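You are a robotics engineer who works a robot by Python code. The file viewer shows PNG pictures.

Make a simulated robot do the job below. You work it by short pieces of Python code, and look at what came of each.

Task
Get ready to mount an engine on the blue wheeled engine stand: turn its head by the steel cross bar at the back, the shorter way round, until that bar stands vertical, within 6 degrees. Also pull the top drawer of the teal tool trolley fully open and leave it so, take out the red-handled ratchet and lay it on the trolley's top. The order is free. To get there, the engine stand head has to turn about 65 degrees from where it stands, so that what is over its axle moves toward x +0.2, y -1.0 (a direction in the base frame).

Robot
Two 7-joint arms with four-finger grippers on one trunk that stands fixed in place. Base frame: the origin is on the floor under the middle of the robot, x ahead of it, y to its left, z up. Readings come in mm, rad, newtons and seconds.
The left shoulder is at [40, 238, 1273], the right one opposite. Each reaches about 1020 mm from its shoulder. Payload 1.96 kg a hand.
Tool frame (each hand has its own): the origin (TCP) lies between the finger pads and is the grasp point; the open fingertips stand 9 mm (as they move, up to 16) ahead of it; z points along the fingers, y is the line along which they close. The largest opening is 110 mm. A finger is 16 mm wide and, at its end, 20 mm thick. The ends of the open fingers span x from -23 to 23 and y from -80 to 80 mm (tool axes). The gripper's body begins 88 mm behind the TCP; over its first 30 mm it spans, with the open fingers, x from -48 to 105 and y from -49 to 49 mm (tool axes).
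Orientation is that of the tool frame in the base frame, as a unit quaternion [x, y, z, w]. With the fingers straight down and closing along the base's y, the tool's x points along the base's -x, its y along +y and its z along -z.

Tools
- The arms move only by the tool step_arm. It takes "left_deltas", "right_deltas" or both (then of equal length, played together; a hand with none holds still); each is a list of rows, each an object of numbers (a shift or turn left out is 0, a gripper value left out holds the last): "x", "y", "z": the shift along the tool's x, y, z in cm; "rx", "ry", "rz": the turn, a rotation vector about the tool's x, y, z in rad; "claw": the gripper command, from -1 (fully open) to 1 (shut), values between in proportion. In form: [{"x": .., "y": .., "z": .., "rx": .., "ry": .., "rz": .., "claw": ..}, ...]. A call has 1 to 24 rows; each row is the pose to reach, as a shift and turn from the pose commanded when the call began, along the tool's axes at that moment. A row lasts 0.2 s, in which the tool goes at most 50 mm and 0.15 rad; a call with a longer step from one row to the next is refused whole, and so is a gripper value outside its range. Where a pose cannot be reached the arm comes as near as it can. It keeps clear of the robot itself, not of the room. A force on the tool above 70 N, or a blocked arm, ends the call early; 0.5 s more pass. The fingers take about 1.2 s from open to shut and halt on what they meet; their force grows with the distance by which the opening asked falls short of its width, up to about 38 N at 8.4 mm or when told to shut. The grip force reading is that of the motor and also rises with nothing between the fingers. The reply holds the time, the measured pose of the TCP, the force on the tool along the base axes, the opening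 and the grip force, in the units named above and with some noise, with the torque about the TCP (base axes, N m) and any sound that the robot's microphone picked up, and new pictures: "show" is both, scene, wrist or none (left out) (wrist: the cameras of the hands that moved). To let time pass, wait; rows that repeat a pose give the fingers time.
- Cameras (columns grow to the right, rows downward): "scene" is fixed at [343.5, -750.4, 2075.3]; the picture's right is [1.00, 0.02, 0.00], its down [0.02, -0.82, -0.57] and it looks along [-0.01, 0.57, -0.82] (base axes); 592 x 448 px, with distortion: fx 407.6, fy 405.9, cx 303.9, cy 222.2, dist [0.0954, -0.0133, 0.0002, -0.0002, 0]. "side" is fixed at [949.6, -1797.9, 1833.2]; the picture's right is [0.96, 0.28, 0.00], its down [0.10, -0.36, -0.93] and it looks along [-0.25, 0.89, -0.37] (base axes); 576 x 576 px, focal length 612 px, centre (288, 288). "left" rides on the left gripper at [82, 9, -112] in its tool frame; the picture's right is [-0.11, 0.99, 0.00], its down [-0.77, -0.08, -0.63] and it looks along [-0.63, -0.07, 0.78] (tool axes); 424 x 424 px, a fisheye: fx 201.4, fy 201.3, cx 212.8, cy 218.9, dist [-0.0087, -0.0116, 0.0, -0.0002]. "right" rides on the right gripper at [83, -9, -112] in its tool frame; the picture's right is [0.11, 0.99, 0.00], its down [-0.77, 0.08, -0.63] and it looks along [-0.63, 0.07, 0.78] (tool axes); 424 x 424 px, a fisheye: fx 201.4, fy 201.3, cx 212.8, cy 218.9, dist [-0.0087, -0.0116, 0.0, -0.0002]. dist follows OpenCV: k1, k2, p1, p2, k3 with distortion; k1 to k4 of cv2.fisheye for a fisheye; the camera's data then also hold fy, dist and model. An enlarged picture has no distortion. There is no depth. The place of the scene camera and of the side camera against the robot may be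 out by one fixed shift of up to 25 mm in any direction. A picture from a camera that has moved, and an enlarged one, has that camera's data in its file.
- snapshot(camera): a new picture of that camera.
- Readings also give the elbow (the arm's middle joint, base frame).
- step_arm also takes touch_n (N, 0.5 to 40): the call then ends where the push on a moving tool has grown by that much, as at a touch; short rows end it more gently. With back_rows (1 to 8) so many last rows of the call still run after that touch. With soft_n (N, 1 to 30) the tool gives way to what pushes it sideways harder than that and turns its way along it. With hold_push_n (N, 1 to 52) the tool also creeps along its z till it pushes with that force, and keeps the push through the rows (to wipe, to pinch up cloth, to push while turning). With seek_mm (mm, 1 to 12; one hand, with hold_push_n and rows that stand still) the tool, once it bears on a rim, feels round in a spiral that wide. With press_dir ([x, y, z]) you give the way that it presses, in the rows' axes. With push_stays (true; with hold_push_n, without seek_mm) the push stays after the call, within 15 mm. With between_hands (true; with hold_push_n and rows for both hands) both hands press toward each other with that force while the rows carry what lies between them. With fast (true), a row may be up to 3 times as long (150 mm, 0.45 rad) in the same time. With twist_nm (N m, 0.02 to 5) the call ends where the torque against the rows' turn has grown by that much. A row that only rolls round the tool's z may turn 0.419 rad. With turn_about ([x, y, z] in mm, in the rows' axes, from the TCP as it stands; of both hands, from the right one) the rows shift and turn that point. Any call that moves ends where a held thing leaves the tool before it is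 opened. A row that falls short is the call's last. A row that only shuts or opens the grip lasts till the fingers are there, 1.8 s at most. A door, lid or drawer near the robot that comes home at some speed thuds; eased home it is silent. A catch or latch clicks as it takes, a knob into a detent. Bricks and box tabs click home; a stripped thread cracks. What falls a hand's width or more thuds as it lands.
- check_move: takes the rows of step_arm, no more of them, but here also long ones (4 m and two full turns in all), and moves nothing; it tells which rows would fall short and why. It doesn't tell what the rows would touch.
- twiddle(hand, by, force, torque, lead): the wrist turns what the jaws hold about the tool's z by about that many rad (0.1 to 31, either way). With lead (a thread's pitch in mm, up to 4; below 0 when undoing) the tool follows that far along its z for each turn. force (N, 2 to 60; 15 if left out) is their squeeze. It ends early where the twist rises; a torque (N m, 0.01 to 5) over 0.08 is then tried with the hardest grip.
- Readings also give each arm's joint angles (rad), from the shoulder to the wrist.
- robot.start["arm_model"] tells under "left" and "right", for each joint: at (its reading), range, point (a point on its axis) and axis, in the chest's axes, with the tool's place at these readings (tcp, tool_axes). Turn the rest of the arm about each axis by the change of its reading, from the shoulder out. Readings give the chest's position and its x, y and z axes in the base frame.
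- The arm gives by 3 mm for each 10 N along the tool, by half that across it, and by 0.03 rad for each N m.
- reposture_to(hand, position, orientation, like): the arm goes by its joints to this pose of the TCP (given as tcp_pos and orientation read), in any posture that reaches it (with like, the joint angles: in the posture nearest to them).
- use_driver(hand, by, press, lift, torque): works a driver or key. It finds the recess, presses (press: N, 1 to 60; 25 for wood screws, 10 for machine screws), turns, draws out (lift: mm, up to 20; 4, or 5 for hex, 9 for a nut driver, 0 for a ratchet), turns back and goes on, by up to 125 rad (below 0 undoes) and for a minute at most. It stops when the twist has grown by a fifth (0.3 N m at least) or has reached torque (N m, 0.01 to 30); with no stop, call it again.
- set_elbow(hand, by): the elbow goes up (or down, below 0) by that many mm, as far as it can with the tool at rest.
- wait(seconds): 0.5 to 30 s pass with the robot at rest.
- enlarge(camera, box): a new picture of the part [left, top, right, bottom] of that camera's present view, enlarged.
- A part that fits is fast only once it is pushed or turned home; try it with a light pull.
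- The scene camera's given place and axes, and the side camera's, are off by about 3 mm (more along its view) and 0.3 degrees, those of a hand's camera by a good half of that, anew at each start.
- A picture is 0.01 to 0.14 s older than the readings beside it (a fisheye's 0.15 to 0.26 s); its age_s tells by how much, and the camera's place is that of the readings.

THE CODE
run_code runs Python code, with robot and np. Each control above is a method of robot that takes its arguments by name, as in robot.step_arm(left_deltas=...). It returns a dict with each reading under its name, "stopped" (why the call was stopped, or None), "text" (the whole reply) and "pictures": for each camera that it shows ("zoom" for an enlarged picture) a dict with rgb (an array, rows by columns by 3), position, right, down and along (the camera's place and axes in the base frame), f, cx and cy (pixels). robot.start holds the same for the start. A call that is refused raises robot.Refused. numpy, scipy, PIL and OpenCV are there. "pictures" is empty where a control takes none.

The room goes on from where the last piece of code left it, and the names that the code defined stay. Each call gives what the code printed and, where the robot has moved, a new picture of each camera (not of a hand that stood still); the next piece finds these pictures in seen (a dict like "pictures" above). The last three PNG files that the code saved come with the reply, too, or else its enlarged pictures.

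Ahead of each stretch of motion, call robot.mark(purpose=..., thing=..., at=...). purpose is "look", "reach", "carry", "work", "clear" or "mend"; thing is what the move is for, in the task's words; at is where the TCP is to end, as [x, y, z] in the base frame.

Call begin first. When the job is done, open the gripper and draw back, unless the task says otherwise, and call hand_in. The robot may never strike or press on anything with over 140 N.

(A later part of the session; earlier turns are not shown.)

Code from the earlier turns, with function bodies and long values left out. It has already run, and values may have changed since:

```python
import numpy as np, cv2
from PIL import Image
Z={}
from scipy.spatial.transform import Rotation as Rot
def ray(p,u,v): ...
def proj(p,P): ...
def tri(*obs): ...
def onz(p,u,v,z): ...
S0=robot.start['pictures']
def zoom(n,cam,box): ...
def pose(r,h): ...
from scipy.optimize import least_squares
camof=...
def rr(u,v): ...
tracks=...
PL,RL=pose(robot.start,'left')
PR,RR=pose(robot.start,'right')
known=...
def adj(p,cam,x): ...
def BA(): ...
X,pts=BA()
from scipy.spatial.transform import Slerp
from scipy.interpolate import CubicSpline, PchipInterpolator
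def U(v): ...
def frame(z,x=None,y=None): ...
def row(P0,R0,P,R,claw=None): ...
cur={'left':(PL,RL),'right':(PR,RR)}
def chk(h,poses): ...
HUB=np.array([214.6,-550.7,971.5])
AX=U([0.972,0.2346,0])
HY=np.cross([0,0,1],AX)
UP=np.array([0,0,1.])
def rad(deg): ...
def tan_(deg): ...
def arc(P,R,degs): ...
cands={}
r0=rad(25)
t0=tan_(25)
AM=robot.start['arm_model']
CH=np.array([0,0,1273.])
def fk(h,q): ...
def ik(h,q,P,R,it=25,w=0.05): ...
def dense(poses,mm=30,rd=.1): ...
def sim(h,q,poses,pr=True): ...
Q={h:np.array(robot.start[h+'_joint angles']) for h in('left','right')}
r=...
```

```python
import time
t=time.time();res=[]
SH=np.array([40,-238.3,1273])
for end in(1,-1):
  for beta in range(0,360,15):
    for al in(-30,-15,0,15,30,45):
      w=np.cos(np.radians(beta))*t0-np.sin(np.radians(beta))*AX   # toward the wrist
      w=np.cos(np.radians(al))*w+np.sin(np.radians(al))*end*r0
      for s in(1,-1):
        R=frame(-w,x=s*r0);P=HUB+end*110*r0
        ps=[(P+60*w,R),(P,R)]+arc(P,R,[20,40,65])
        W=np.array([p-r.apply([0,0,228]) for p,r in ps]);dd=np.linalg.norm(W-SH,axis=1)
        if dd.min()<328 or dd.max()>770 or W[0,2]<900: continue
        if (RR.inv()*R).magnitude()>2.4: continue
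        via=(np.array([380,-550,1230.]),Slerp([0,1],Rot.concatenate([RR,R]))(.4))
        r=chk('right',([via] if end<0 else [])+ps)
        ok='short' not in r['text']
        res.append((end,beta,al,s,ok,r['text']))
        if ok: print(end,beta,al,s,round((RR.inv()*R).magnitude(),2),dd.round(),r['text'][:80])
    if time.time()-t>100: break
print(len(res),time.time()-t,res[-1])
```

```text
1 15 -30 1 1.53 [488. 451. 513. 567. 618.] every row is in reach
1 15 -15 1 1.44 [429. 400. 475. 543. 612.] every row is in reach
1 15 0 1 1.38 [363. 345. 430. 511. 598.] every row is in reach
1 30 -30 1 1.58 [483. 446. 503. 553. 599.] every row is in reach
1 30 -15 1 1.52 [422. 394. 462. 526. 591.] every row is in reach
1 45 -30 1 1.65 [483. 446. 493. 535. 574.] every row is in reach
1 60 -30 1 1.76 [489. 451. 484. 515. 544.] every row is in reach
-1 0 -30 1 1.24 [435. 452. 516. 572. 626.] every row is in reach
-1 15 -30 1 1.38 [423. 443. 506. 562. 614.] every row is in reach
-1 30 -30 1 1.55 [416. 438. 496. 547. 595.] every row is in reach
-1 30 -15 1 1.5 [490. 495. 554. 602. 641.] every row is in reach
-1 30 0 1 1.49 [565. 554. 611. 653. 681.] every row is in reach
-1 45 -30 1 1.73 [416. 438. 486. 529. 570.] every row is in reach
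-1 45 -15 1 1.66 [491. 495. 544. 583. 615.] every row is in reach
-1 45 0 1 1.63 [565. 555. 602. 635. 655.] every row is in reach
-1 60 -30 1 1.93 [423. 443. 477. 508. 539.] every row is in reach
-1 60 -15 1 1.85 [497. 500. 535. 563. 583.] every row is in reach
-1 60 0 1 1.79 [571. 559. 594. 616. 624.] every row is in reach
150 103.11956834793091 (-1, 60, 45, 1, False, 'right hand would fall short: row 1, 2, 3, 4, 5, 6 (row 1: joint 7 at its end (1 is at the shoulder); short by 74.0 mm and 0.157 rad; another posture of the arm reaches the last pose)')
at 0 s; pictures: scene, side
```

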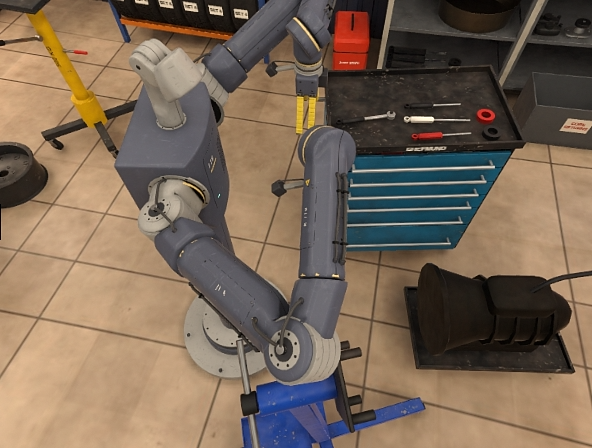

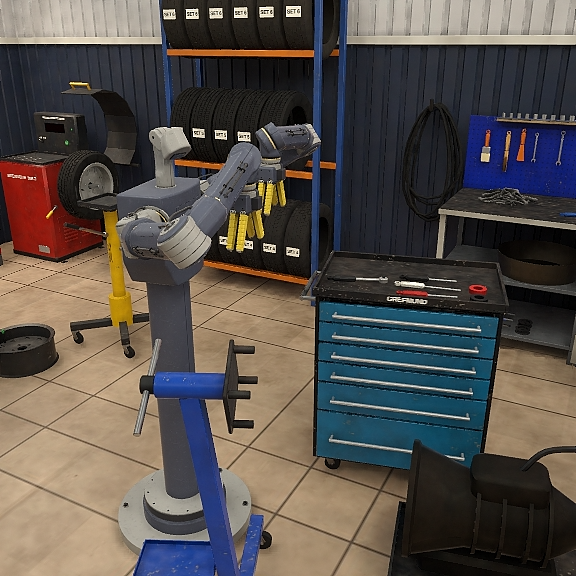

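```python
def bargrasp(beta,al,r=112,deep=6,ang=25):
    r0=rad(ang);t0=tan_(ang)
    w=np.cos(np.radians(beta))*t0-np.sin(np.radians(beta))*AX
    w=np.cos(np.radians(al))*w+np.sin(np.radians(al))*r0
    return HUB+r*r0-deep*w,frame(-w,x=r0),w
for beta,al in[(25,-12),(30,-15),(38,-18),(45,-22)]:
    P,R,w=bargrasp(beta,al)
    ps=[(P+70*w,R),(P,R)]+arc(P,R,[20,40,65,70])
    print(beta,al,chk('right',ps)['text']);sim('right',Q['right'],ps)
HD=U(pts['hR']-pts['hL']);HD[2]=0;HD=U(HD);IN=np.cross(UP,HD);print(HD,IN)
for xg in(600,680):
  for psi in(0,15,30):
    for phi in(15,30):
        z=np.cos(np.radians(phi))*IN-np.sin(np.radians(phi))*UP
        z=np.cos(np.radians(psi))*z+np.sin(np.radians(psi))*HD
        R=frame(z,x=-HD);P=pts['hL']+HD*(xg-523)
        ps=[(P-70*z,R),(P,R)]+[(P-IN*s,R) for s in(200,300,350,400)]
        print(xg,psi,phi,'L',chk('left',ps)['text'][:130],'| R',chk('right',ps)['text'][:130])
```

```text
25 -12 every row is in reach
   [ 1.39  2.28 -1.67  2.24 -1.2   1.34 -2.45] el [-219. -596. 1316.] wr [ 112. -640. 1228.] err 0.0
   [ 1.43  2.2  -1.84  2.34 -1.27  1.11 -2.29] el [-192. -616. 1296.] wr [ 131. -595. 1178.] err 0.0
   [ 1.51  2.15 -1.89  2.11 -1.    1.43 -2.52] el [-175. -627. 1276.] wr [ 147. -662. 1157.] err 0.0
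   [ 1.6   2.07 -2.03  1.89 -0.85  1.75 -2.68] el [-146. -641. 1253.] wr [ 161. -718. 1114.] err 0.0
   [ 1.81  1.98 -2.33  1.63 -0.75  2.15 -2.83] el [-104. -654. 1214.] wr [ 171. -763. 1037.] err 0.0
   [ 1.89  1.97 -2.41  1.59 -0.74  2.23 -2.84] el [ -97. -654. 1202.] wr [ 173. -768. 1020.] err 0.0
30 -15 every row is in reach
   [ 1.43  2.31 -1.74  2.21 -1.12  1.32 -2.57] el [-231. -588. 1305.] wr [  94. -652. 1208.] err 0.0
   [ 1.49  2.23 -1.91  2.31 -1.18  1.09 -2.41] el [-206. -607. 1283.] wr [ 117. -604. 1163.] err 0.0
   [ 1.58  2.18 -1.96  2.1  -0.95  1.42 -2.58] el [-189. -618. 1259.] wr [ 132. -666. 1141.] err 0.0
   [ 1.69  2.12 -2.1   1.89 -0.81  1.72 -2.68] el [-163. -631. 1231.] wr [ 144. -717. 1099.] err 0.0
   [ 1.93  2.07 -2.37  1.66 -0.7   2.08 -2.71] el [-130. -638. 1183.] wr [ 154. -756. 1026.] err 0.0
   [ 2.    2.07 -2.43  1.61 -0.69  2.14 -2.7 ] el [-125. -637. 1169.] wr [ 155. -760. 1010.] err 0.0
38 -18 every row is in reach
   [ 1.5   2.36 -1.85  2.17 -1.02  1.3  -2.73] el [-251. -573. 1284.] wr [  65. -661. 1179.] err 0.0
   [ 1.58  2.29 -2.01  2.28 -1.08  1.08 -2.56] el [-229. -591. 1256.] wr [  95. -611. 1141.] err 0.0
   [ 1.69  2.25 -2.05  2.09 -0.9   1.4  -2.64] el [-213. -600. 1227.] wr [ 109. -666. 1120.] err 0.0
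   [ 1.83  2.21 -2.16  1.91 -0.77  1.67 -2.65] el [-191. -609. 1194.] wr [ 119. -710. 1081.] err 0.0
   [ 2.05  2.2  -2.36  1.7  -0.65  1.94 -2.55] el [-165. -609. 1141.] wr [ 127. -743. 1015.] err 0.0
   [ 2.1   2.21 -2.4   1.66 -0.62  1.98 -2.52] el [-161. -607. 1128.] wr [ 128. -746. 1000.] err 0.0
45 -22 every row is in reach
   [ 1.6   2.39 -1.95  2.12 -0.96  1.35 -2.88] el [-263. -562. 1252.] wr [  47. -672. 1146.] err 0.0
   [ 1.71  2.35 -2.09  2.23 -1.03  1.15 -2.7 ] el [-246. -573. 1215.] wr [  81. -619. 1116.] err 0.0
   [ 1.83  2.33 -2.13  2.07 -0.88  1.43 -2.69] el [-230. -579. 1184.] wr [  92. -665. 1095.] err 0.0
   [ 1.96  2.31 -2.22  1.91 -0.76  1.65 -2.62] el [-210. -583. 1149.] wr [ 101. -701. 1059.] err 0.0
   [ 2.13  2.32 -2.35  1.74 -0.6   1.83 -2.45] el [-188. -578. 1101.] wr [ 107. -726. 1000.] err 0.0
   [ 2.17  2.33 -2.38  1.71 -0.56  1.84 -2.4 ] el [-184. -576. 1092.] wr [ 108. -728.  988.] err 0.0
[0.999 0.038 0.   ] [-0.038  0.999  0.   ]
600 0 15 L left hand would fall short: row 3, 4, 5, 6 (row 3: joint 3, 7 at its end (1 is at the shoulder); short by 10.0 mm and 0.0 rad; no  | R right hand would fall short: row 1, 2, 3, 4, 5, 6 (row 1: joint 7 at its end (1 is at the shoulder); short by 46.0 mm and 0.087 ra
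600 0 30 L left hand would fall short: row 5, 6 (row 5: the arm would meet the robot's body; short by 54.0 mm and 0.0 rad; no clear posture r | R right hand would fall short: row 2, 4, 5, 6 (row 2: joint 7 at its end (1 is at the shoulder); short by 17.0 mm and 0.0 rad; anoth
600 15 15 L left hand would fall short: row 4, 5, 6 (row 4: the arm would meet the robot's body; short by 19.0 mm and 0.0 rad; no clear postur | R every row is in reach
600 15 30 L left hand would fall short: row 5, 6 (row 5: the arm would meet the robot's body; short by 19.0 mm and 0.0 rad; no clear posture r | R every row is in reach
600 30 15 L left hand would fall short: row 1, 2, 3, 5, 6 (row 1: joint 3, 5 at its end (1 is at the shoulder); short by 62.0 mm and 0.175 rad | R every row is in reach
600 30 30 L left hand would fall short: row 1, 2, 3, 6 (row 1: joint 3, 5 at its end (1 is at the shoulder); short by 24.0 mm and 0.052 rad; n | R right hand would fall short: row 1, 2, 3 (row 1: joint 5 at its end (1 is at the shoulder); short by 160.0 mm and 0.262 rad; anoth
680 0 15 L left hand would fall short: row 1, 3, 4, 5, 6 (row 1: joint 3, 7 at its end (1 is at the shoulder); short by 5.0 mm and 0.017 rad; | R right hand would fall short: row 1, 2, 3, 4, 5, 6 (row 1: joint 7 at its end (1 is at the shoulder); short by 93.0 mm and 0.175 ra
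680 0 30 L left hand would fall short: row 3, 4, 5, 6 (row 3: joint 3, 7 at its end (1 is at the shoulder); short by 23.0 mm and 0.0 rad; no  | R right hand would fall short: row 1, 2, 3, 4, 5, 6 (row 1: joint 7 at its end (1 is at the shoulder); short by 43.0 mm and 0.052 ra
680 15 15 L left hand would fall short: row 4, 5, 6 (row 4: joint 3, 7 at its end (1 is at the shoulder); short by 95.0 mm and 0.0 rad; no cle | R right hand would fall short: row 2 (row 2: joint 2 at its end (1 is at the shoulder); short by 19.0 mm and 0.0 rad; another postur
680 15 30 L left hand would fall short: row 4, 5, 6 (row 4: the arm would meet the robot's body; short by 16.0 mm and 0.0 rad; no clear postur | R right hand would fall short: row 2, 4, 5, 6 (row 2: joint 7 at its end (1 is at the shoulder); short by 18.0 mm and 0.0 rad; anoth
680 30 15 L left hand would fall short: row 1, 2, 3, 4, 5, 6 (row 1: joint 3, 5 at its end (1 is at the shoulder); short by 48.0 mm and 0.122  | R every row is in reach
680 30 30 L left hand would fall short: row 5, 6 (row 5: the arm would meet the robot's body; short by 14.0 mm and 0.0 rad; no clear posture r | R every row is in reach
at 0 s; pictures: scene, side
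```

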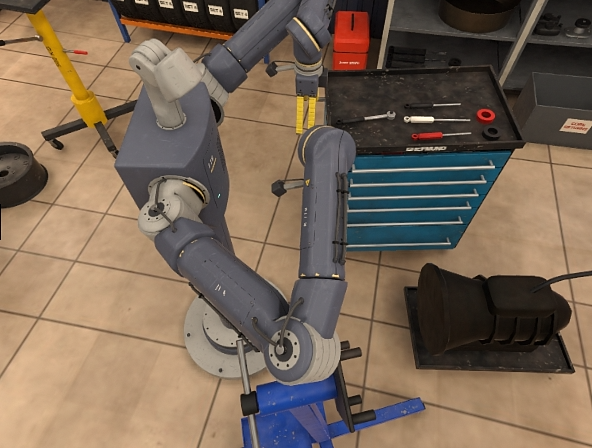

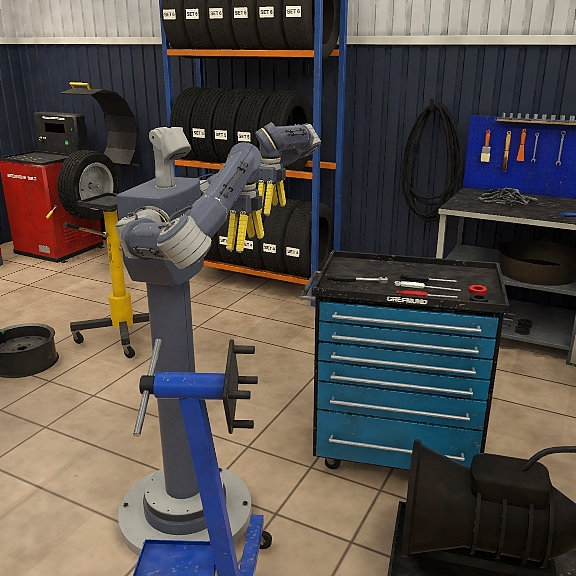

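```python
C={k:adj(Z[k],camof[k],X) for k in camof}
def loc(P): d=P-HUB;return np.array([d@AX,d@rad(25),d@tan_(25)])
for n,a,b in[('post1',(503,107),(515,113)),('post2',(513,216),(473,88)),('post3',(487,269),(563,333)),('post4',(499,375),(514,280)),('corner',(396,283),(481,390))]:
    P,e=tri((C['a'],*a),(C['b'],*b));print(n,P,e,loc(P))
def onplane(p,u,v,P0,n):
    o,d=ray(p,u,v);return o+d*((P0-o)@n)/(d@n)
def hgrasp(xg,psi,phi):
    z=np.cos(np.radians(phi))*IN-np.sin(np.radians(phi))*UP
    z=np.cos(np.radians(psi))*z+np.sin(np.radians(psi))*HD
    return pts['hL']+HD*(xg-523),frame(z,x=-HD),z
for a in[(610,15,15),(610,15,25),(640,22,20),(590,12,25)]:
    P,R,z=hgrasp(*a);ps=[(P-70*z,R),(P+8*z,R)]+[(P-IN*s,R) for s in(100,200,300,350,400)]
    print(a,chk('right',ps)['text']);sim('right',Q['right'],ps)
```

```text
post1 [ 479.072 -451.423 1062.437] [0.4, 0.4] [280.382  69.659  67.856]
post2 [ 465.3   -395.433  938.008] [0.4, 0.4] [280.131  69.328 -69.283]
post3 [ 508.834 -574.622 1004.67 ] [0.7, 0.7] [280.408 -69.623  69.065]
post4 [ 495.091 -518.16   879.431] [0.6, 0.6] [280.296 -69.885 -68.998]
corner [ 455.084 -608.317 1004.391] [0.1, 0.1] [220.253 -87.997  77.325]
(610, 15, 15) every row is in reach
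   [ 0.71  0.01 -1.16  1.15 -1.52  0.45 -2.9 ] el [ 339. -213.  946.] wr [544.  60. 892.] err 0.0
   [ 0.68 -0.26 -0.91  0.77 -1.56  0.61 -3.  ] el [321. -99. 959.] wr [561. 133. 873.] err 0.255
   [ 0.64  0.01 -0.98  1.09 -1.57  0.62 -3.  ] el [ 321. -213.  930.] wr [563.  26. 875.] err 0.183
   [ 0.59  0.18 -0.91  1.24 -1.56  0.72 -3.  ] el [ 303. -292.  920.] wr [567. -74. 875.] err 0.121
   [ 0.53  0.31 -0.76  1.31 -1.57  0.89 -3.  ] el [ 277. -350.  915.] wr [ 571. -174.  875.] err 0.228
   [ 0.5   0.36 -0.68  1.31 -1.57  0.99 -3.  ] el [ 265. -374.  915.] wr [ 573. -224.  875.] err 0.296
   [ 0.48  0.4  -0.61  1.3  -1.57  1.09 -3.  ] el [ 254. -395.  917.] wr [ 575. -274.  875.] err 0.37
(610, 15, 25) every row is in reach
   [ 0.83  0.03 -1.31  1.24 -1.99  0.47 -2.32] el [ 374. -221.  982.] wr [543.  77. 939.] err 0.0
   [ 0.84 -0.19 -1.29  0.86 -1.64  0.43 -2.74] el [ 366. -125.  994.] wr [561. 146. 907.] err 0.0
   [ 0.85  0.08 -1.35  1.17 -1.67  0.42 -2.59] el [ 378. -243.  986.] wr [563.  39. 911.] err 0.0
   [ 0.83  0.28 -1.32  1.32 -1.56  0.46 -2.72] el [ 365. -331.  985.] wr [567. -61. 911.] err 0.0
   [ 0.77  0.45 -1.21  1.4  -1.45  0.58 -2.93] el [ 335. -402.  985.] wr [ 570. -161.  911.] err 0.0
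   [ 0.71  0.51 -1.09  1.41 -1.46  0.7  -3.  ] el [ 312. -427.  977.] wr [ 572. -211.  911.] err 0.036
   [ 0.61  0.53 -0.9   1.4  -1.54  0.87 -3.  ] el [ 284. -440.  963.] wr [ 574. -261.  911.] err 0.137
(640, 22, 20) every row is in reach
   [ 0.83  0.02 -1.36  1.18 -2.02  0.24 -2.14] el [ 372. -216.  979.] wr [539.  78. 912.] err 0.0
   [ 0.8  -0.24 -1.18  0.74 -1.42  0.33 -3.  ] el [ 351. -105.  986.] wr [565. 147. 887.] err 0.012
   [ 0.8   0.05 -1.28  1.09 -1.53  0.29 -2.73] el [ 365. -228.  971.] wr [566.  40. 890.] err 0.0
   [ 0.75  0.24 -1.21  1.25 -1.48  0.38 -2.83] el [ 348. -314.  962.] wr [570. -60. 890.] err 0.0
   [ 0.67  0.38 -1.03  1.33 -1.45  0.55 -3.  ] el [ 313. -377.  952.] wr [ 574. -160.  890.] err 0.018
   [ 0.58  0.41 -0.85  1.34 -1.54  0.72 -3.  ] el [ 287. -392.  938.] wr [ 576. -210.  890.] err 0.106
   [ 0.53  0.44 -0.73  1.34 -1.56  0.85 -3.  ] el [ 269. -408.  933.] wr [ 578. -260.  890.] err 0.201
(590, 12, 25) every row is in reach
   [ 0.82  0.04 -1.29  1.27 -1.95  0.53 -2.4 ] el [ 371. -226.  977.] wr [539.  74. 941.] err 0.0
   [ 0.82 -0.16 -1.28  0.92 -1.68  0.49 -2.73] el [ 363. -134.  987.] wr [552. 143. 908.] err 0.0
   [ 0.83  0.1  -1.33  1.21 -1.69  0.48 -2.62] el [ 373. -249.  979.] wr [555.  36. 912.] err 0.0
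   [ 0.81  0.3  -1.3   1.36 -1.58  0.52 -2.74] el [ 359. -337.  981.] wr [558. -64. 912.] err 0.0
   [ 0.75  0.46 -1.2   1.43 -1.46  0.64 -2.95] el [ 329. -408.  983.] wr [ 562. -164.  912.] err 0.0
   [ 0.69  0.52 -1.08  1.44 -1.48  0.76 -3.  ] el [ 305. -433.  975.] wr [ 564. -214.  912.] err 0.049
   [ 0.6   0.55 -0.9   1.44 -1.55  0.92 -3.  ] el [ 278. -447.  962.] wr [ 566. -264.  912.] err 0.149
at 0 s; pictures: scene, side
```

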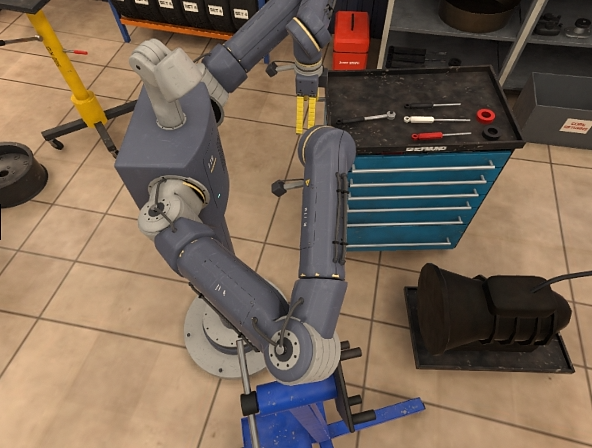

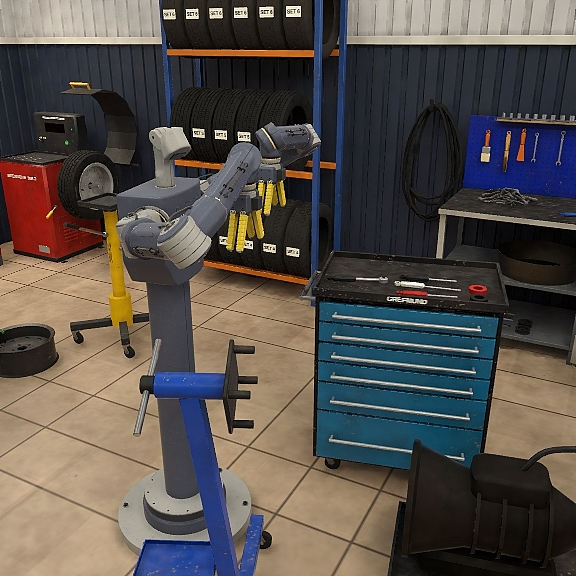

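```python
for xg in(580,660,740):
  for psi in(0,12):
    for phi in(30,38,45,55,65):
        P,R,z=hgrasp(xg,psi,phi)
        ps=[(P-70*z,R),(P,R)]+[(P-IN*s,R) for s in(100,200,300,330,360,390,420)]
        print(xg,psi,phi,chk('left',ps)['text'][:140])
zoom('m','left',[278,145,308,175]);camof['m']='left'
zoom('n','side',[315,290,375,350]);camof['n']='side'
zoom('o','scene',[470,140,520,190]);camof['o']='scene'
```

```text
580 0 30 left hand would fall short: row 6, 7, 8, 9 (row 6: the arm would meet the robot's body; short by 19.0 mm and 0.0 rad; no clear posture reach
580 0 38 left hand would fall short: row 7, 8, 9 (row 7: the arm would meet the robot's body; short by 15.0 mm and 0.0 rad; no clear posture reaches 
580 0 45 left hand would fall short: row 8, 9 (row 8: the arm would meet the robot's body; short by 10.0 mm and 0.0 rad; no clear posture reaches the
580 0 55 every row is in reach
580 0 65 every row is in reach
580 12 30 left hand would fall short: row 7, 8, 9 (row 7: the arm would meet the robot's body; short by 28.0 mm and 0.0 rad; no clear posture reaches 
580 12 38 left hand would fall short: row 8, 9 (row 8: the arm would meet the robot's body; short by 20.0 mm and 0.0 rad; no clear posture reaches the
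580 12 45 left hand would fall short: row 9 (row 9: the arm would meet the robot's body; short by 19.0 mm and 0.0 rad; no clear posture reaches the la
580 12 55 every row is in reach
580 12 65 every row is in reach
660 0 30 left hand would fall short: row 5, 6, 7, 8, 9 (row 5: joint 3, 7 at its end (1 is at the shoulder); short by 79.0 mm and 0.0 rad; no clear p
660 0 38 left hand would fall short: row 5, 6, 7, 8, 9 (row 5: joint 2, 3, 7 at its end (1 is at the shoulder); short by 29.0 mm and 0.0 rad; no clea
660 0 45 left hand would fall short: row 6, 7, 8, 9 (row 6: the arm would meet the robot's body; short by 26.0 mm and 0.0 rad; no clear posture reach
660 0 55 left hand would fall short: row 7, 8, 9 (row 7: joint 2 at its end (1 is at the shoulder); short by 9.0 mm and 0.0 rad; no clear posture rea
660 0 65 left hand would fall short: row 9 (row 9: the arm would meet the robot's body; short by 23.0 mm and 0.0 rad; no clear posture reaches the la
660 12 30 left hand would fall short: row 5, 6, 7, 8, 9 (row 5: the arm would meet the robot's body; short by 10.0 mm and 0.0 rad; no clear posture re
660 12 38 left hand would fall short: row 6, 7, 8, 9 (row 6: the arm would meet the robot's body; short by 5.0 mm and 0.0 rad; no clear posture reache
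660 12 45 left hand would fall short: row 7, 8, 9 (row 7: the arm would meet the robot's body; short by 4.0 mm and 0.0 rad; no clear posture reaches t
660 12 55 left hand would fall short: row 9 (row 9: the arm would meet the robot's body; short by 18.0 mm and 0.0 rad; no clear posture reaches the la
660 12 65 every row is in reach
740 0 30 left hand would fall short: row 1, 2, 3, 4, 5, 6, 7, 8, 9 (row 1: joint 3, 7 at its end (1 is at the shoulder); short by 8.0 mm and 0.017 ra
740 0 38 left hand would fall short: row 3, 4, 5, 6, 7, 8, 9 (row 3: joint 3, 7 at its end (1 is at the shoulder); short by 45.0 mm and 0.0 rad; no c
740 0 45 left hand would fall short: row 4, 5, 6, 7, 8, 9 (row 4: joint 3, 7 at its end (1 is at the shoulder); short by 75.0 mm and 0.0 rad; no clea
740 0 55 left hand would fall short: row 4, 5, 6, 7, 8, 9 (row 4: joint 3, 7 at its end (1 is at the shoulder); short by 14.0 mm and 0.0 rad; no clea
740 0 65 left hand would fall short: row 5, 6, 7, 8, 9 (row 5: joint 3, 7 at its end (1 is at the shoulder); short by 56.0 mm and 0.0 rad; no clear p
740 12 30 left hand would fall short: row 4, 5, 6, 7, 8, 9 (row 4: joint 3, 7 at its end (1 is at the shoulder); short by 34.0 mm and 0.0 rad; no clea
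740 12 38 left hand would fall short: row 5, 6, 7, 8, 9 (row 5: joint 3, 7 at its end (1 is at the shoulder); short by 88.0 mm and 0.0 rad; no clear p
740 12 45 left hand would fall short: row 5, 6, 7, 8, 9 (row 5: joint 7 at its end (1 is at the shoulder); short by 51.0 mm and 0.0 rad; no clear post
740 12 55 left hand would fall short: row 6, 7, 8, 9 (row 6: the arm is stretched; short by 30.0 mm and 0.0 rad; no clear posture reaches the last pos
740 12 65 left hand would fall short: row 7, 8, 9 (row 7: the arm would meet the robot's body; short by 13.0 mm and 0.0 rad; no clear posture reaches
at 0 s; pictures: scene, side, m.png, n.png, o.png
```

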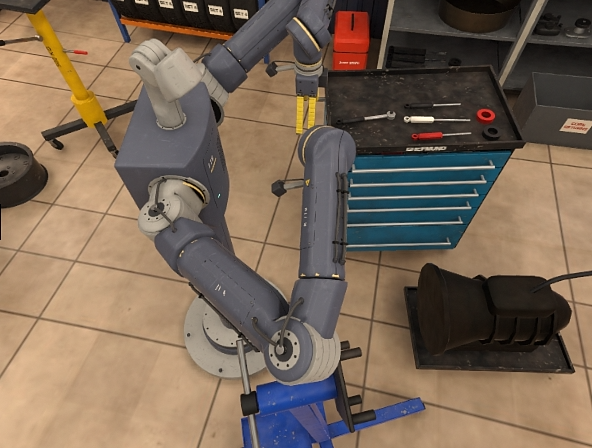

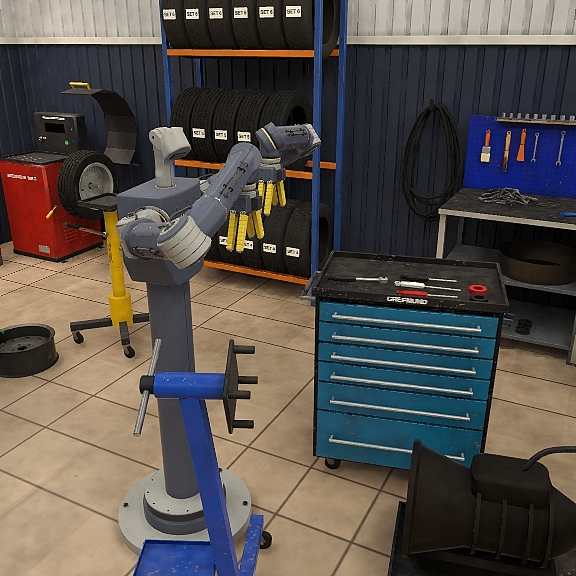

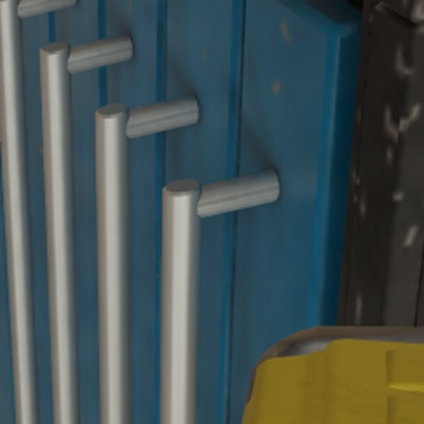

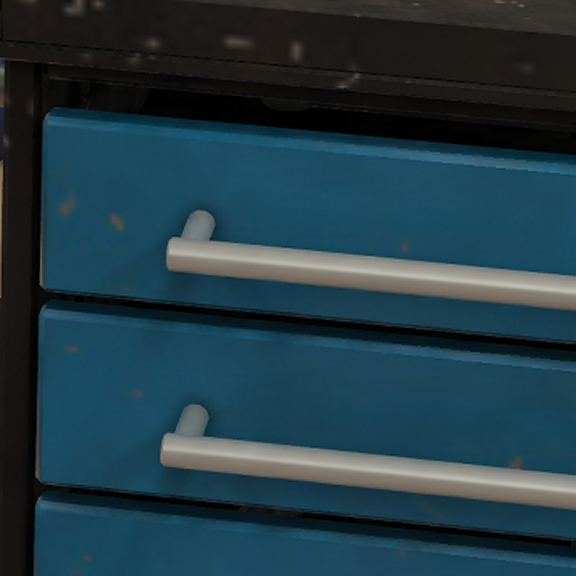

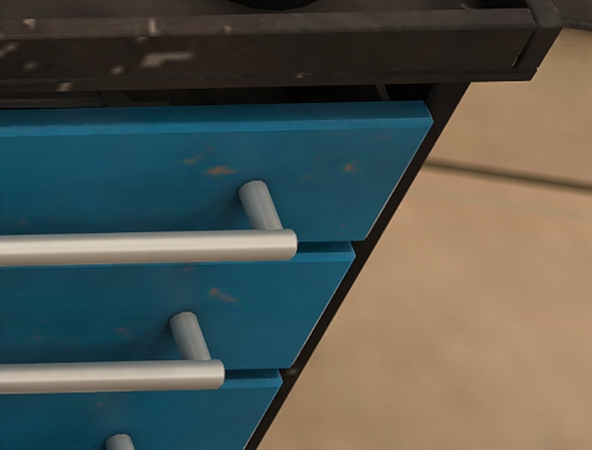

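```python
C={k:adj(Z[k],camof[k],X) for k in camof}
A1=tri((C['m'],182,186),(C['n'],171,254));print(A1)
B1=tri((C['m'],271,186),(C['n'],202,224));print(B1)
z0=A1[0][2]
print('standoff',(onz(C['m'],271,186,z0)-onz(C['m'],182,186,z0))@IN,(onz(C['n'],202,224,z0)-onz(C['n'],171,254,z0))@IN,(onz(C['o'],252,192,z0)-onz(C['o'],291,244,z0))@IN)
print('dia',35/C['n']['f']*((A1[0]-C['n']['position'])@C['n']['along']))
print('right end',onz(C['o'],291,244,z0), 'scene left',onz(C['e'],108,304,z0),'side',onz(C['d'],86,214,z0),onz(C['d'],474,250,z0))
print('left cam line',onz(C['m'],182,186,z0),onz(C['m'],178,420,z0))
print('drawer TL',onplane(C['n'],44,122,B1[0],IN),onplane(C['n'],42,287,B1[0],IN))
def path(h,way,claws=None,vmm=42,vr=.125,ease=True,start=None,nmin=3):
    """smooth path through poses; returns list of (P,R,claw)"""
    W=[start or cur[h]]+list(way);R0=W[0][1]
    V=np.array([np.r_[p,(R0.inv()*r).as_rotvec()] for p,r in W])
    L=np.r_[0,np.cumsum([max(np.linalg.norm(b[0]-a[0])/vmm,(a[1].inv()*b[1]).magnitude()/vr,1e-3) for a,b in zip(W[:-1],W[1:])])]
    sp=PchipInterpolator(L,V) if len(W)>2 else (lambda s:V[0]+np.outer(s,V[1]-V[0])/L[-1])
    s=np.linspace(0,L[-1],400);D=sp(s);Rs=Rot.from_rotvec(D[:,3:])
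    c=np.r_[0,np.cumsum(np.maximum(np.linalg.norm(np.diff(D[:,:3],axis=0),axis=1)/vmm,(Rs[:-1].inv()*Rs[1:]).magnitude()/vr))]
    n=nmin
    while True:
        w=np.array([min(1,(i+1)/2.5,(n-i)/2.5) if ease else 1 for i in range(n)])
        if w.sum()>=c[-1]:break
        n+=1
    ss=np.interp(np.cumsum(w)/w.sum()*c[-1],c,s);D=sp(ss)
    return [(d[:3],R0*Rot.from_rotvec(d[3:]),None if claws is None else float(np.interp(x,L,claws))) for d,x in zip(D,ss)]
def gap2claw(g): return 1-2*g/110
def brief(r,h):
    print('t',r['t'],'stopped',r['stopped'],'|',{k[len(h)+1:]:r[k] for k in r if k.startswith(h+'_')})
    ex=[l for l in r['text'].split('\n') if not l.startswith(('left_','right_','chest','t:'))]
    if ex:print(ex)
def play(h,ps,**kw):
    global last
    for i in range(0,len(ps),24):
        ch=ps[i:i+24]
        r=robot.step_arm(**{h+'_deltas':[row(*cur[h],*p) for p in ch]},**kw);last=r
        Q[h]=np.array(r[h+'_joint angles']);brief(r,h)
        if r['stopped'] or 'soft_n' in kw:
            cur[h]=pose(r,h)
            if r['stopped']: return r
        else: cur[h]=ch[-1][:2]
    m=pose(r,h);print('off',m[0]-ps[-1][0],(m[1].inv()*ps[-1][1]).magnitude())
    return r
Pg,Rg,wg=bargrasp(33,-16)
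pre=Pg+75*wg
ps=path('right',[(pre,Rg)],claws=[-1,gap2claw(65)])
print(len(ps),pre,chk('right',ps)['text'])
sim('right',Q['right'],[p[:2] for p in ps[::2]])
```

```text
(array([523.29 , 338.032, 817.283]), [0.4, 0.4])
(array([529.51 , 370.36 , 817.537]), [0.1, 0.1])
standoff 32.2752038157555 32.31111590325888 31.00960345064726
dia 14.193534040422053
right end [1078.255  362.585  817.283] scene left [521.739 339.525 817.283] side [524.131 336.165 817.283] [1077.516  367.131  817.283]
left cam line [522.919 337.828 817.283] [622.827 342.309 817.283]
drawer TL [462.978 367.799 856.328] [463.555 367.821 781.92 ]
14 [ 165.228 -500.111 1061.21 ] every row is in reach
   [ 1.83  0.89 -1.14  2.26 -1.94  2.44 -2.43] el [ 328. -563. 1365.] wr [ 375. -250. 1503.] err 0.0
   [ 1.71  1.1  -1.03  2.36 -1.8   2.25 -2.24] el [ 260. -621. 1320.] wr [ 345. -320. 1468.] err 0.0
   [ 1.53  1.4  -0.96  2.45 -1.64  1.99 -2.14] el [ 142. -670. 1288.] wr [ 304. -397. 1423.] err 0.0
   [ 1.4   1.75 -1.04  2.47 -1.47  1.66 -2.18] el [  -7. -679. 1298.] wr [ 257. -471. 1374.] err 0.0
   [ 1.38  2.03 -1.29  2.44 -1.33  1.43 -2.31] el [-122. -649. 1313.] wr [ 205. -539. 1321.] err 0.0
   [ 1.43  2.21 -1.55  2.34 -1.22  1.35 -2.47] el [-195. -613. 1308.] wr [ 148. -601. 1265.] err 0.0
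   [ 1.49  2.32 -1.74  2.22 -1.14  1.36 -2.59] el [-237. -584. 1289.] wr [  93. -649. 1213.] err 0.0
at 0 s; pictures: scene, side
```

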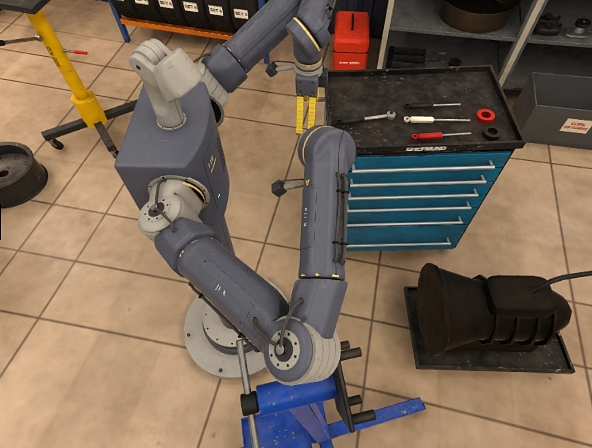

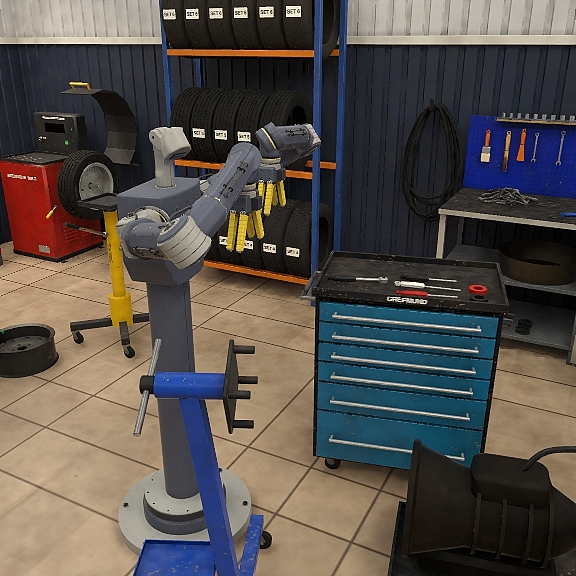

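```python
robot.mark(purpose='reach',thing='steel cross bar of the engine stand',at=[float(v) for v in Pg])
r=play('right',ps)
def overlay(n,p,lines,scale=2):
    im=np.array(Image.fromarray(p['rgb']).resize((p['rgb'].shape[1]*scale,p['rgb'].shape[0]*scale),Image.LANCZOS))
    for P in lines:
        u=(proj(p,P)+.5)*scale-.5;cv2.circle(im,(int(round(u[0])),int(round(u[1]))),2,(255,0,255),-1)
    Image.fromarray(im).save(n+'.png')
zoom('p','right',[130,70,290,230])
overlay('p',Z['p'],[HUB+s*rad(25) for s in(30,60,90,112,149)])
```

```text
t 3.5 stopped None | {'tcp_pos': [162.8, -499.8, 1061.5], 'orientation': [0.574, 0.692, 0.43, -0.084], 'contact_force': [-0.1, 0.7, -0.8], 'wrist_torque': [0.04, 0.0, -0.03], 'finger_gap': 64.8, 'grasp_force': 2.4, 'joint angles': [1.361, 2.328, -1.759, 2.192, -1.007, 1.262, -2.69], 'elbow': [-237.2, -584.8, 1324.4]}
["right joints allow a turn about the tool's z of: [6.283, -0.349]"]
off [-2.428  0.311  0.29 ] 0.009519182883001966
at 4 s; pictures: scene, right, side, p.png
```

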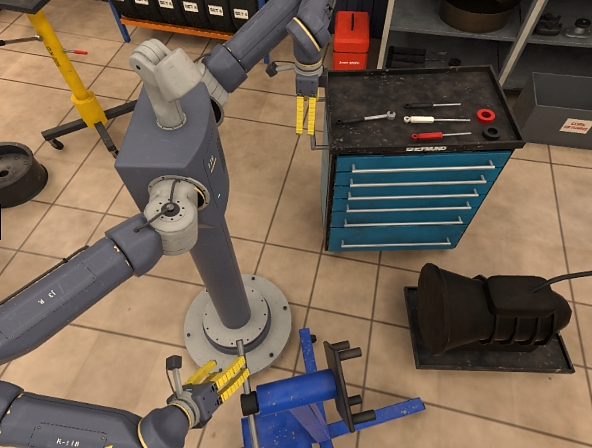

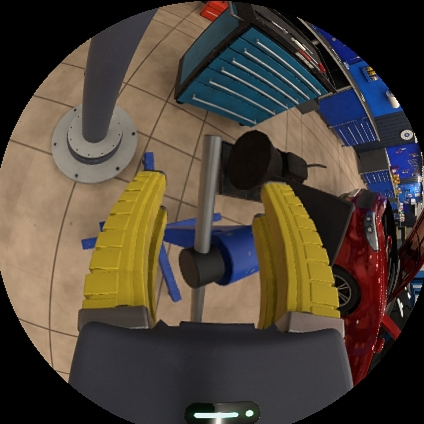

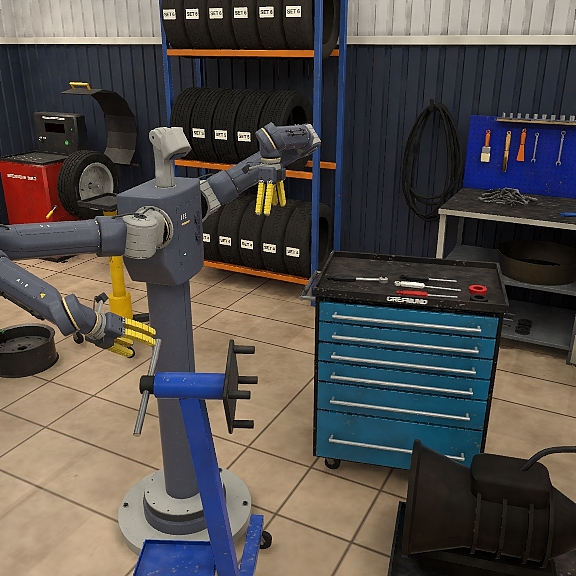

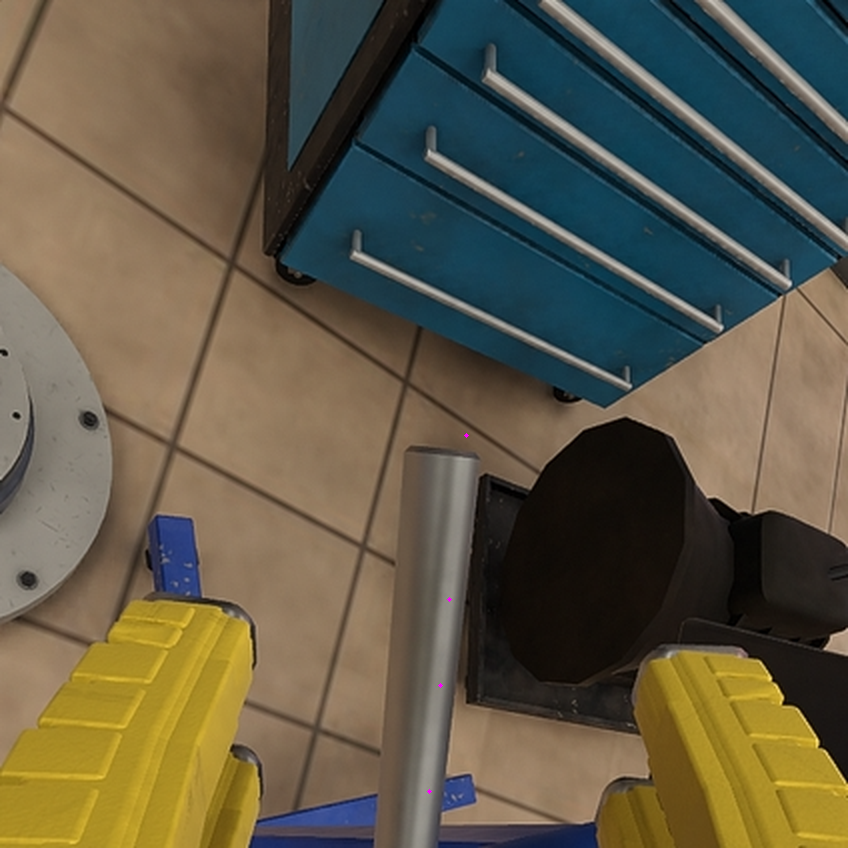

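```python
camof['p']='right'
zoom('q','side',[90,300,190,400]);camof['q']='side'
zoom('s','scene',[165,330,275,440]);camof['s']='scene'
zoom('u','right',[160,200,280,320]);camof['u']='right'
PR1,RR1=pose(last,'right')
for n in 'qs':
    overlay(n,adj(Z[n],camof[n],X),[PR1+RR1.apply([x,y,12]) for x in(-15,15) for y in(-32,32)]+[HUB+149*rad(25)])
overlay('u',Z['u'],[HUB,HUB-20*AX,HUB+26*rad(25),HUB-100*rad(25),HUB+60*rad(25)])
```

```text
at 4 s; pictures: q.png, s.png, u.png
```

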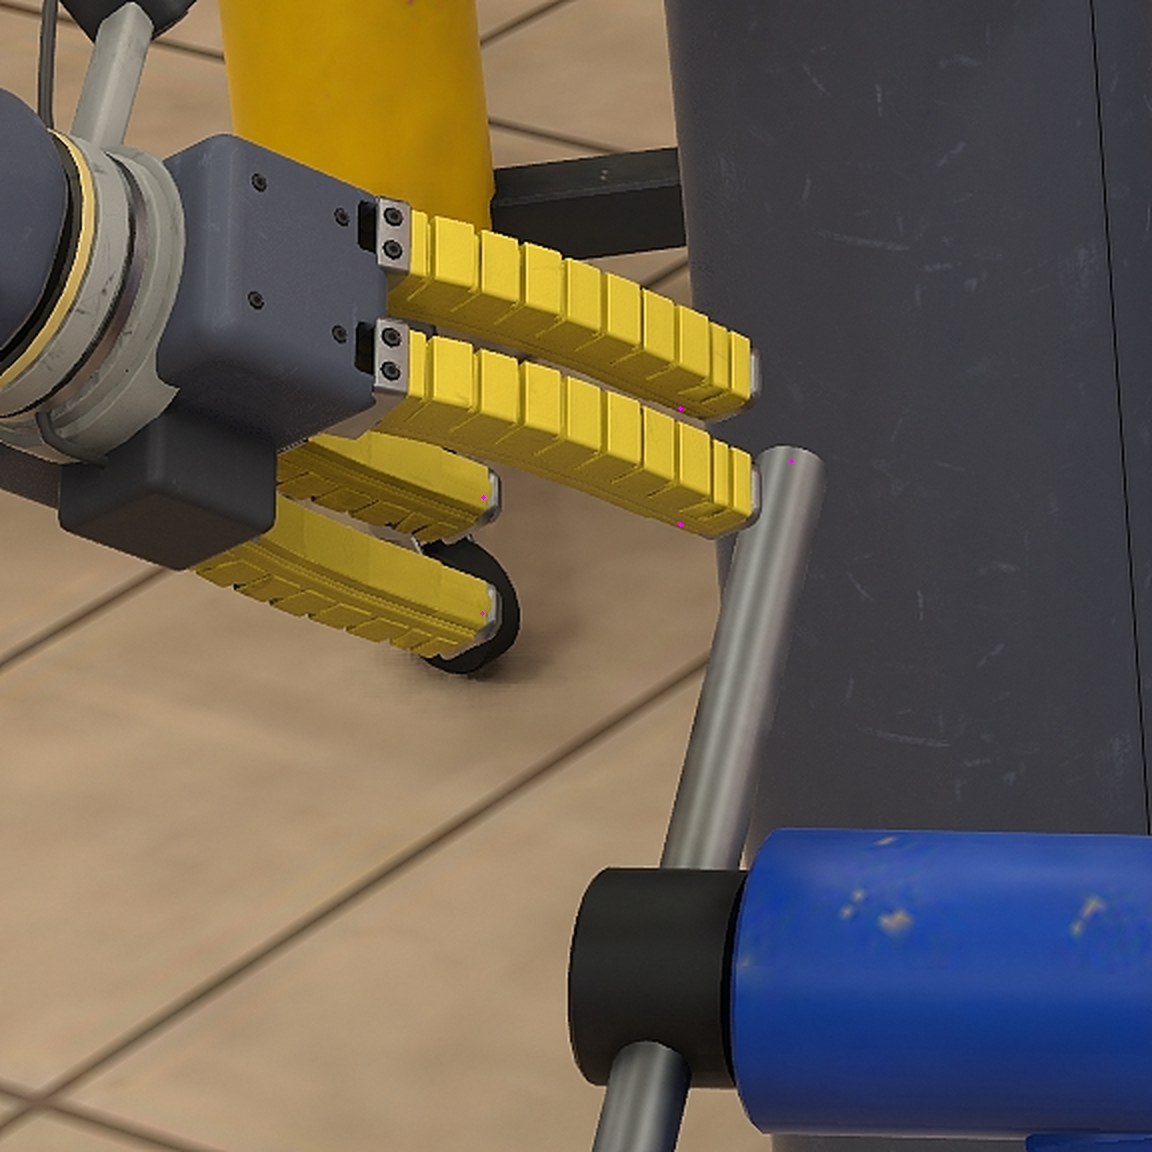

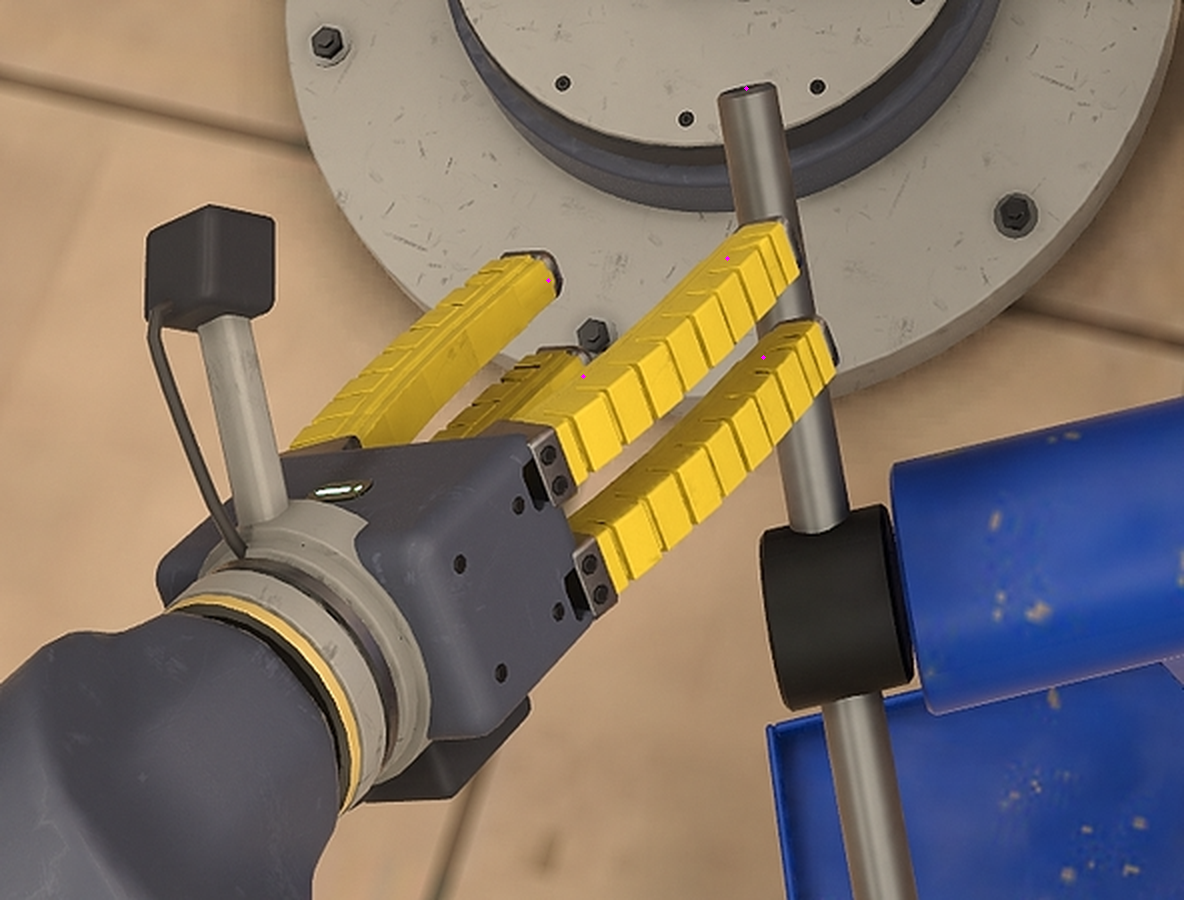

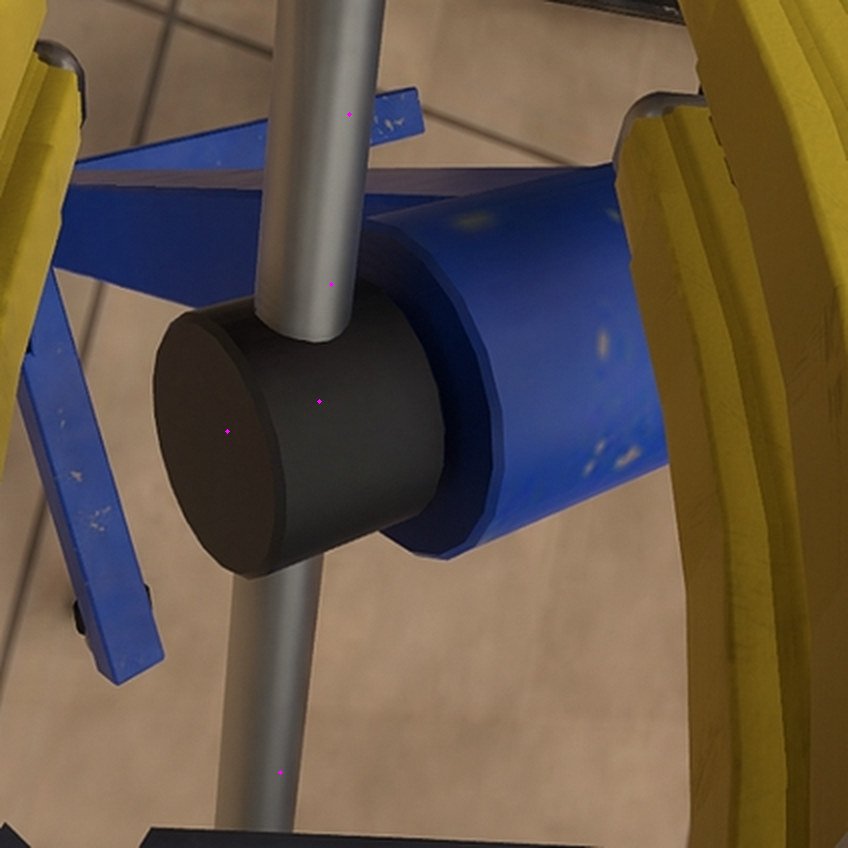

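```python
tracks['bartop']+= [('p',221,227.5),('q',396.5,232),('s',373.5,45.5)]
tracks['hL']=[('n',171,254),('m',182,186),('e',108,304),rr(434,379)]
tracks['postL']=[('n',202,224),('m',271,186),('e',112,289),rr(463,390)]
for n,a,b in[('post1',(503,107),(515,113)),('post2',(513,216),(473,88)),('post3',(487,269),(563,333)),('post4',(499,375),(514,280))]: tracks[n]=[('a',*a),('b',*b)]
screws=[('q',(PR1,RR1),1,[(260,182),(343,216),(256,300),(339,333)]),('s',(PR1,RR1),1,[(460,564),(518,505),(501,673),(559,610)]),
('j',(PR,RR),-1,[None,(323,488),(430,401),(432,499)]),('j',(PL,RL),-1,[(647,61),(649,146),(741,68),(742,152)]),('k',(PL,RL),-1,[(538,188),(539,282),(674,197),(673,291)])]
def BA():
    names=list(tracks)
    x0=np.concatenate([np.zeros(27)]+[tri(*[(Z[o[0]],o[1],o[2]) for o in tracks[n]])[0] for n in names]+[[15,35,-120,-95]])
    def res(x):
        C={k:adj(Z[k],camof[k],x) for k in camof}
        r=list(x[:3]/15)
        for i in range(4):
            s=1 if i<2 else .55
            r+=list(x[3+6*i:6+6*i]/(.2*s))+list(x[6+6*i:9+6*i]/(2.5*s))
        for j,n in enumerate(names):
            P=x[27+3*j:30+3*j]
            for k,u,v in tracks[n]:
                r+=list((proj(C[k],P)-[u,v])/(0.7 if k in('R0','L0') else 1.5))
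        a,b,z1,z2=x[-4:]
        for k,(P,R),sg,uv in screws:
            for w,(xx,zz) in zip(uv,[(a,z1),(a,z2),(-a,z1),(-a,z2)]):
                if w: r+=list((proj(C[k],P+R.apply([xx,sg*b,zz]))-np.array(w)/2)/2.5)
        return np.array(r)
    s=least_squares(res,x0)
    print('cost',s.cost,'shift',s.x[:3],s.x[-4:]);print(s.x[3:27].reshape(4,6))
    pts={n:s.x[27+3*j:30+3*j] for j,n in enumerate(names)}
    for n in pts: print(n,pts[n])
    print(s.fun[27:].round(1))
    return s.x[:27],pts
X,pts=BA()
pc=np.mean([pts['post%d'%i] for i in(1,2,3,4)],0);hc=(pts['bartop']+pts['barlow'])/2
print(pc,hc,U(pc-hc),U(pts['bartop']-pts['barlow']),np.linalg.norm(pts['bartop']-pts['barlow']))
```

```text
cost 20.417039638431703 shift [  3.902  -4.405 -27.4  ] [  14.327   45.686 -132.694 -108.956]
[[ 0.113  0.087 -0.038 -0.261 -0.65   2.892]
 [-0.159  0.085 -0.255  0.369  0.527 -3.654]
 [-0.118  0.061 -0.166  0.109  1.105  2.514]
 [ 0.006  0.073  0.037 -0.985  0.225 -0.308]]
bartop [ 180.714 -421.92  1032.281]
barlow [ 243.986 -683.823  906.896]
hL [523.268 338.803 814.173]
postL [529.573 371.303 814.358]
rhead [684.335 573.7   910.674]
rend [468.851 525.445 902.439]
redend [762.237 444.464 902.816]
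redtip [981.5   458.746 901.474]
whend [743.084 541.362 903.642]
whtip [993.557 533.658 901.855]
blktip [974.594 630.926 901.859]
redtape [1059.154  564.734  905.592]
hR [1079.021  356.715  818.747]
hub [ 211.111 -552.711  968.859]
post1 [ 477.086 -454.077 1061.075]
post2 [ 463.232 -397.61   935.963]
post3 [ 506.47  -577.406 1002.968]
post4 [ 492.651 -520.54   877.015]
[ 0.1  2.   0.3  0.  -0.1 -0.3  1.  -1.  -0.7  0.  -0.   0.2  0.6  0.2
 -0.3 -0.6 -0.  -0.1  0.1  0.   0.7  0.5  0.1 -0.7  0.3 -0.3 -0.1 -0.3
  0.1 -0.4 -1.1 -0.4 -0.   0.3 -0.2 -0.1  0.   0.4  0.2 -0.3 -0.4  0.2
  0.3  0.1 -0.6  0.1  0.1 -0.  -0.2  0.2  0.3  0.2 -0.  -0.2  0.1 -0.3
 -0.7 -0.6 -0.1  0.3 -0.3  0.   0.3 -0.3 -0.1  0.8 -0.2 -0.1  0.4 -0.1
 -0.2 -0.6 -0.3  0.1  0.3 -0.4 -0.6 -0.4  0.2  0.4 -0.7 -0.4 -0.5  0.9
  0.2 -0.1 -0.2  0.1  0.1 -0.  -0.1  0.   0.1 -0.  -0.1  0.   0.1 -0.
 -0.1  0.   0.3 -0.1 -0.3  0.1  0.2 -0.1 -0.2  0.1 -0.4 -0.6 -0.4 -0.3
 -0.3 -0.8 -0.2 -0.5 -0.1 -0.4  0.1 -0.3 -0.1 -0.4 -0.2 -0.   0.1 -0.3
  0.1 -0.4  0.3 -0.2  0.   0.4 -0.1  0.3  0.1  0.5  0.1  0.6  0.3  0.2
  0.2  0.2  0.2  0.2  0.1  0.2]
[ 484.86  -487.408  969.255] [ 212.35  -552.871  969.589] [ 0.972  0.234 -0.001] [-0.213  0.881  0.422] 297.1836061134512
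at 4 s; pictures: none, as the robot has not moved
```

```python
HUB=np.array([212.,-552.9,969.4])
Pg,Rg,wg=bargrasp(33,-16,deep=4)
ps=path('right',[(Pg,Rg)],claws=[gap2claw(65),gap2claw(48)],vmm=28)
print(len(ps),chk('right',ps+arc(Pg,Rg,[20,40,65,70]))['text'])
robot.mark(purpose='reach',thing='steel cross bar of the engine stand',at=[float(v) for v in Pg])
r=play('right',ps+[(Pg,Rg,1)])
zoom('v','right',[140,130,290,280])
zoom('w','scene',[185,320,275,410])
```

```text
5 every row is in reach
t 5.8 stopped None | {'tcp_pos': [189.0, -451.3, 1012.9], 'orientation': [0.572, 0.692, 0.431, -0.087], 'contact_force': [-2.9, 0.3, 0.0], 'wrist_torque': [0.0, -0.1, -0.02], 'finger_gap': 14.9, 'grasp_force': 37.9, 'joint angles': [1.414, 2.239, -1.925, 2.288, -1.049, 1.016, -2.545], 'elbow': [-208.0, -603.8, 1303.0]}
["right joints allow a turn about the tool's z of: [6.283, -0.524]"]
off [-0.666  0.139 -1.377] 0.004273273986336691
at 6 s; pictures: scene, right, side, v.png, w.png
```

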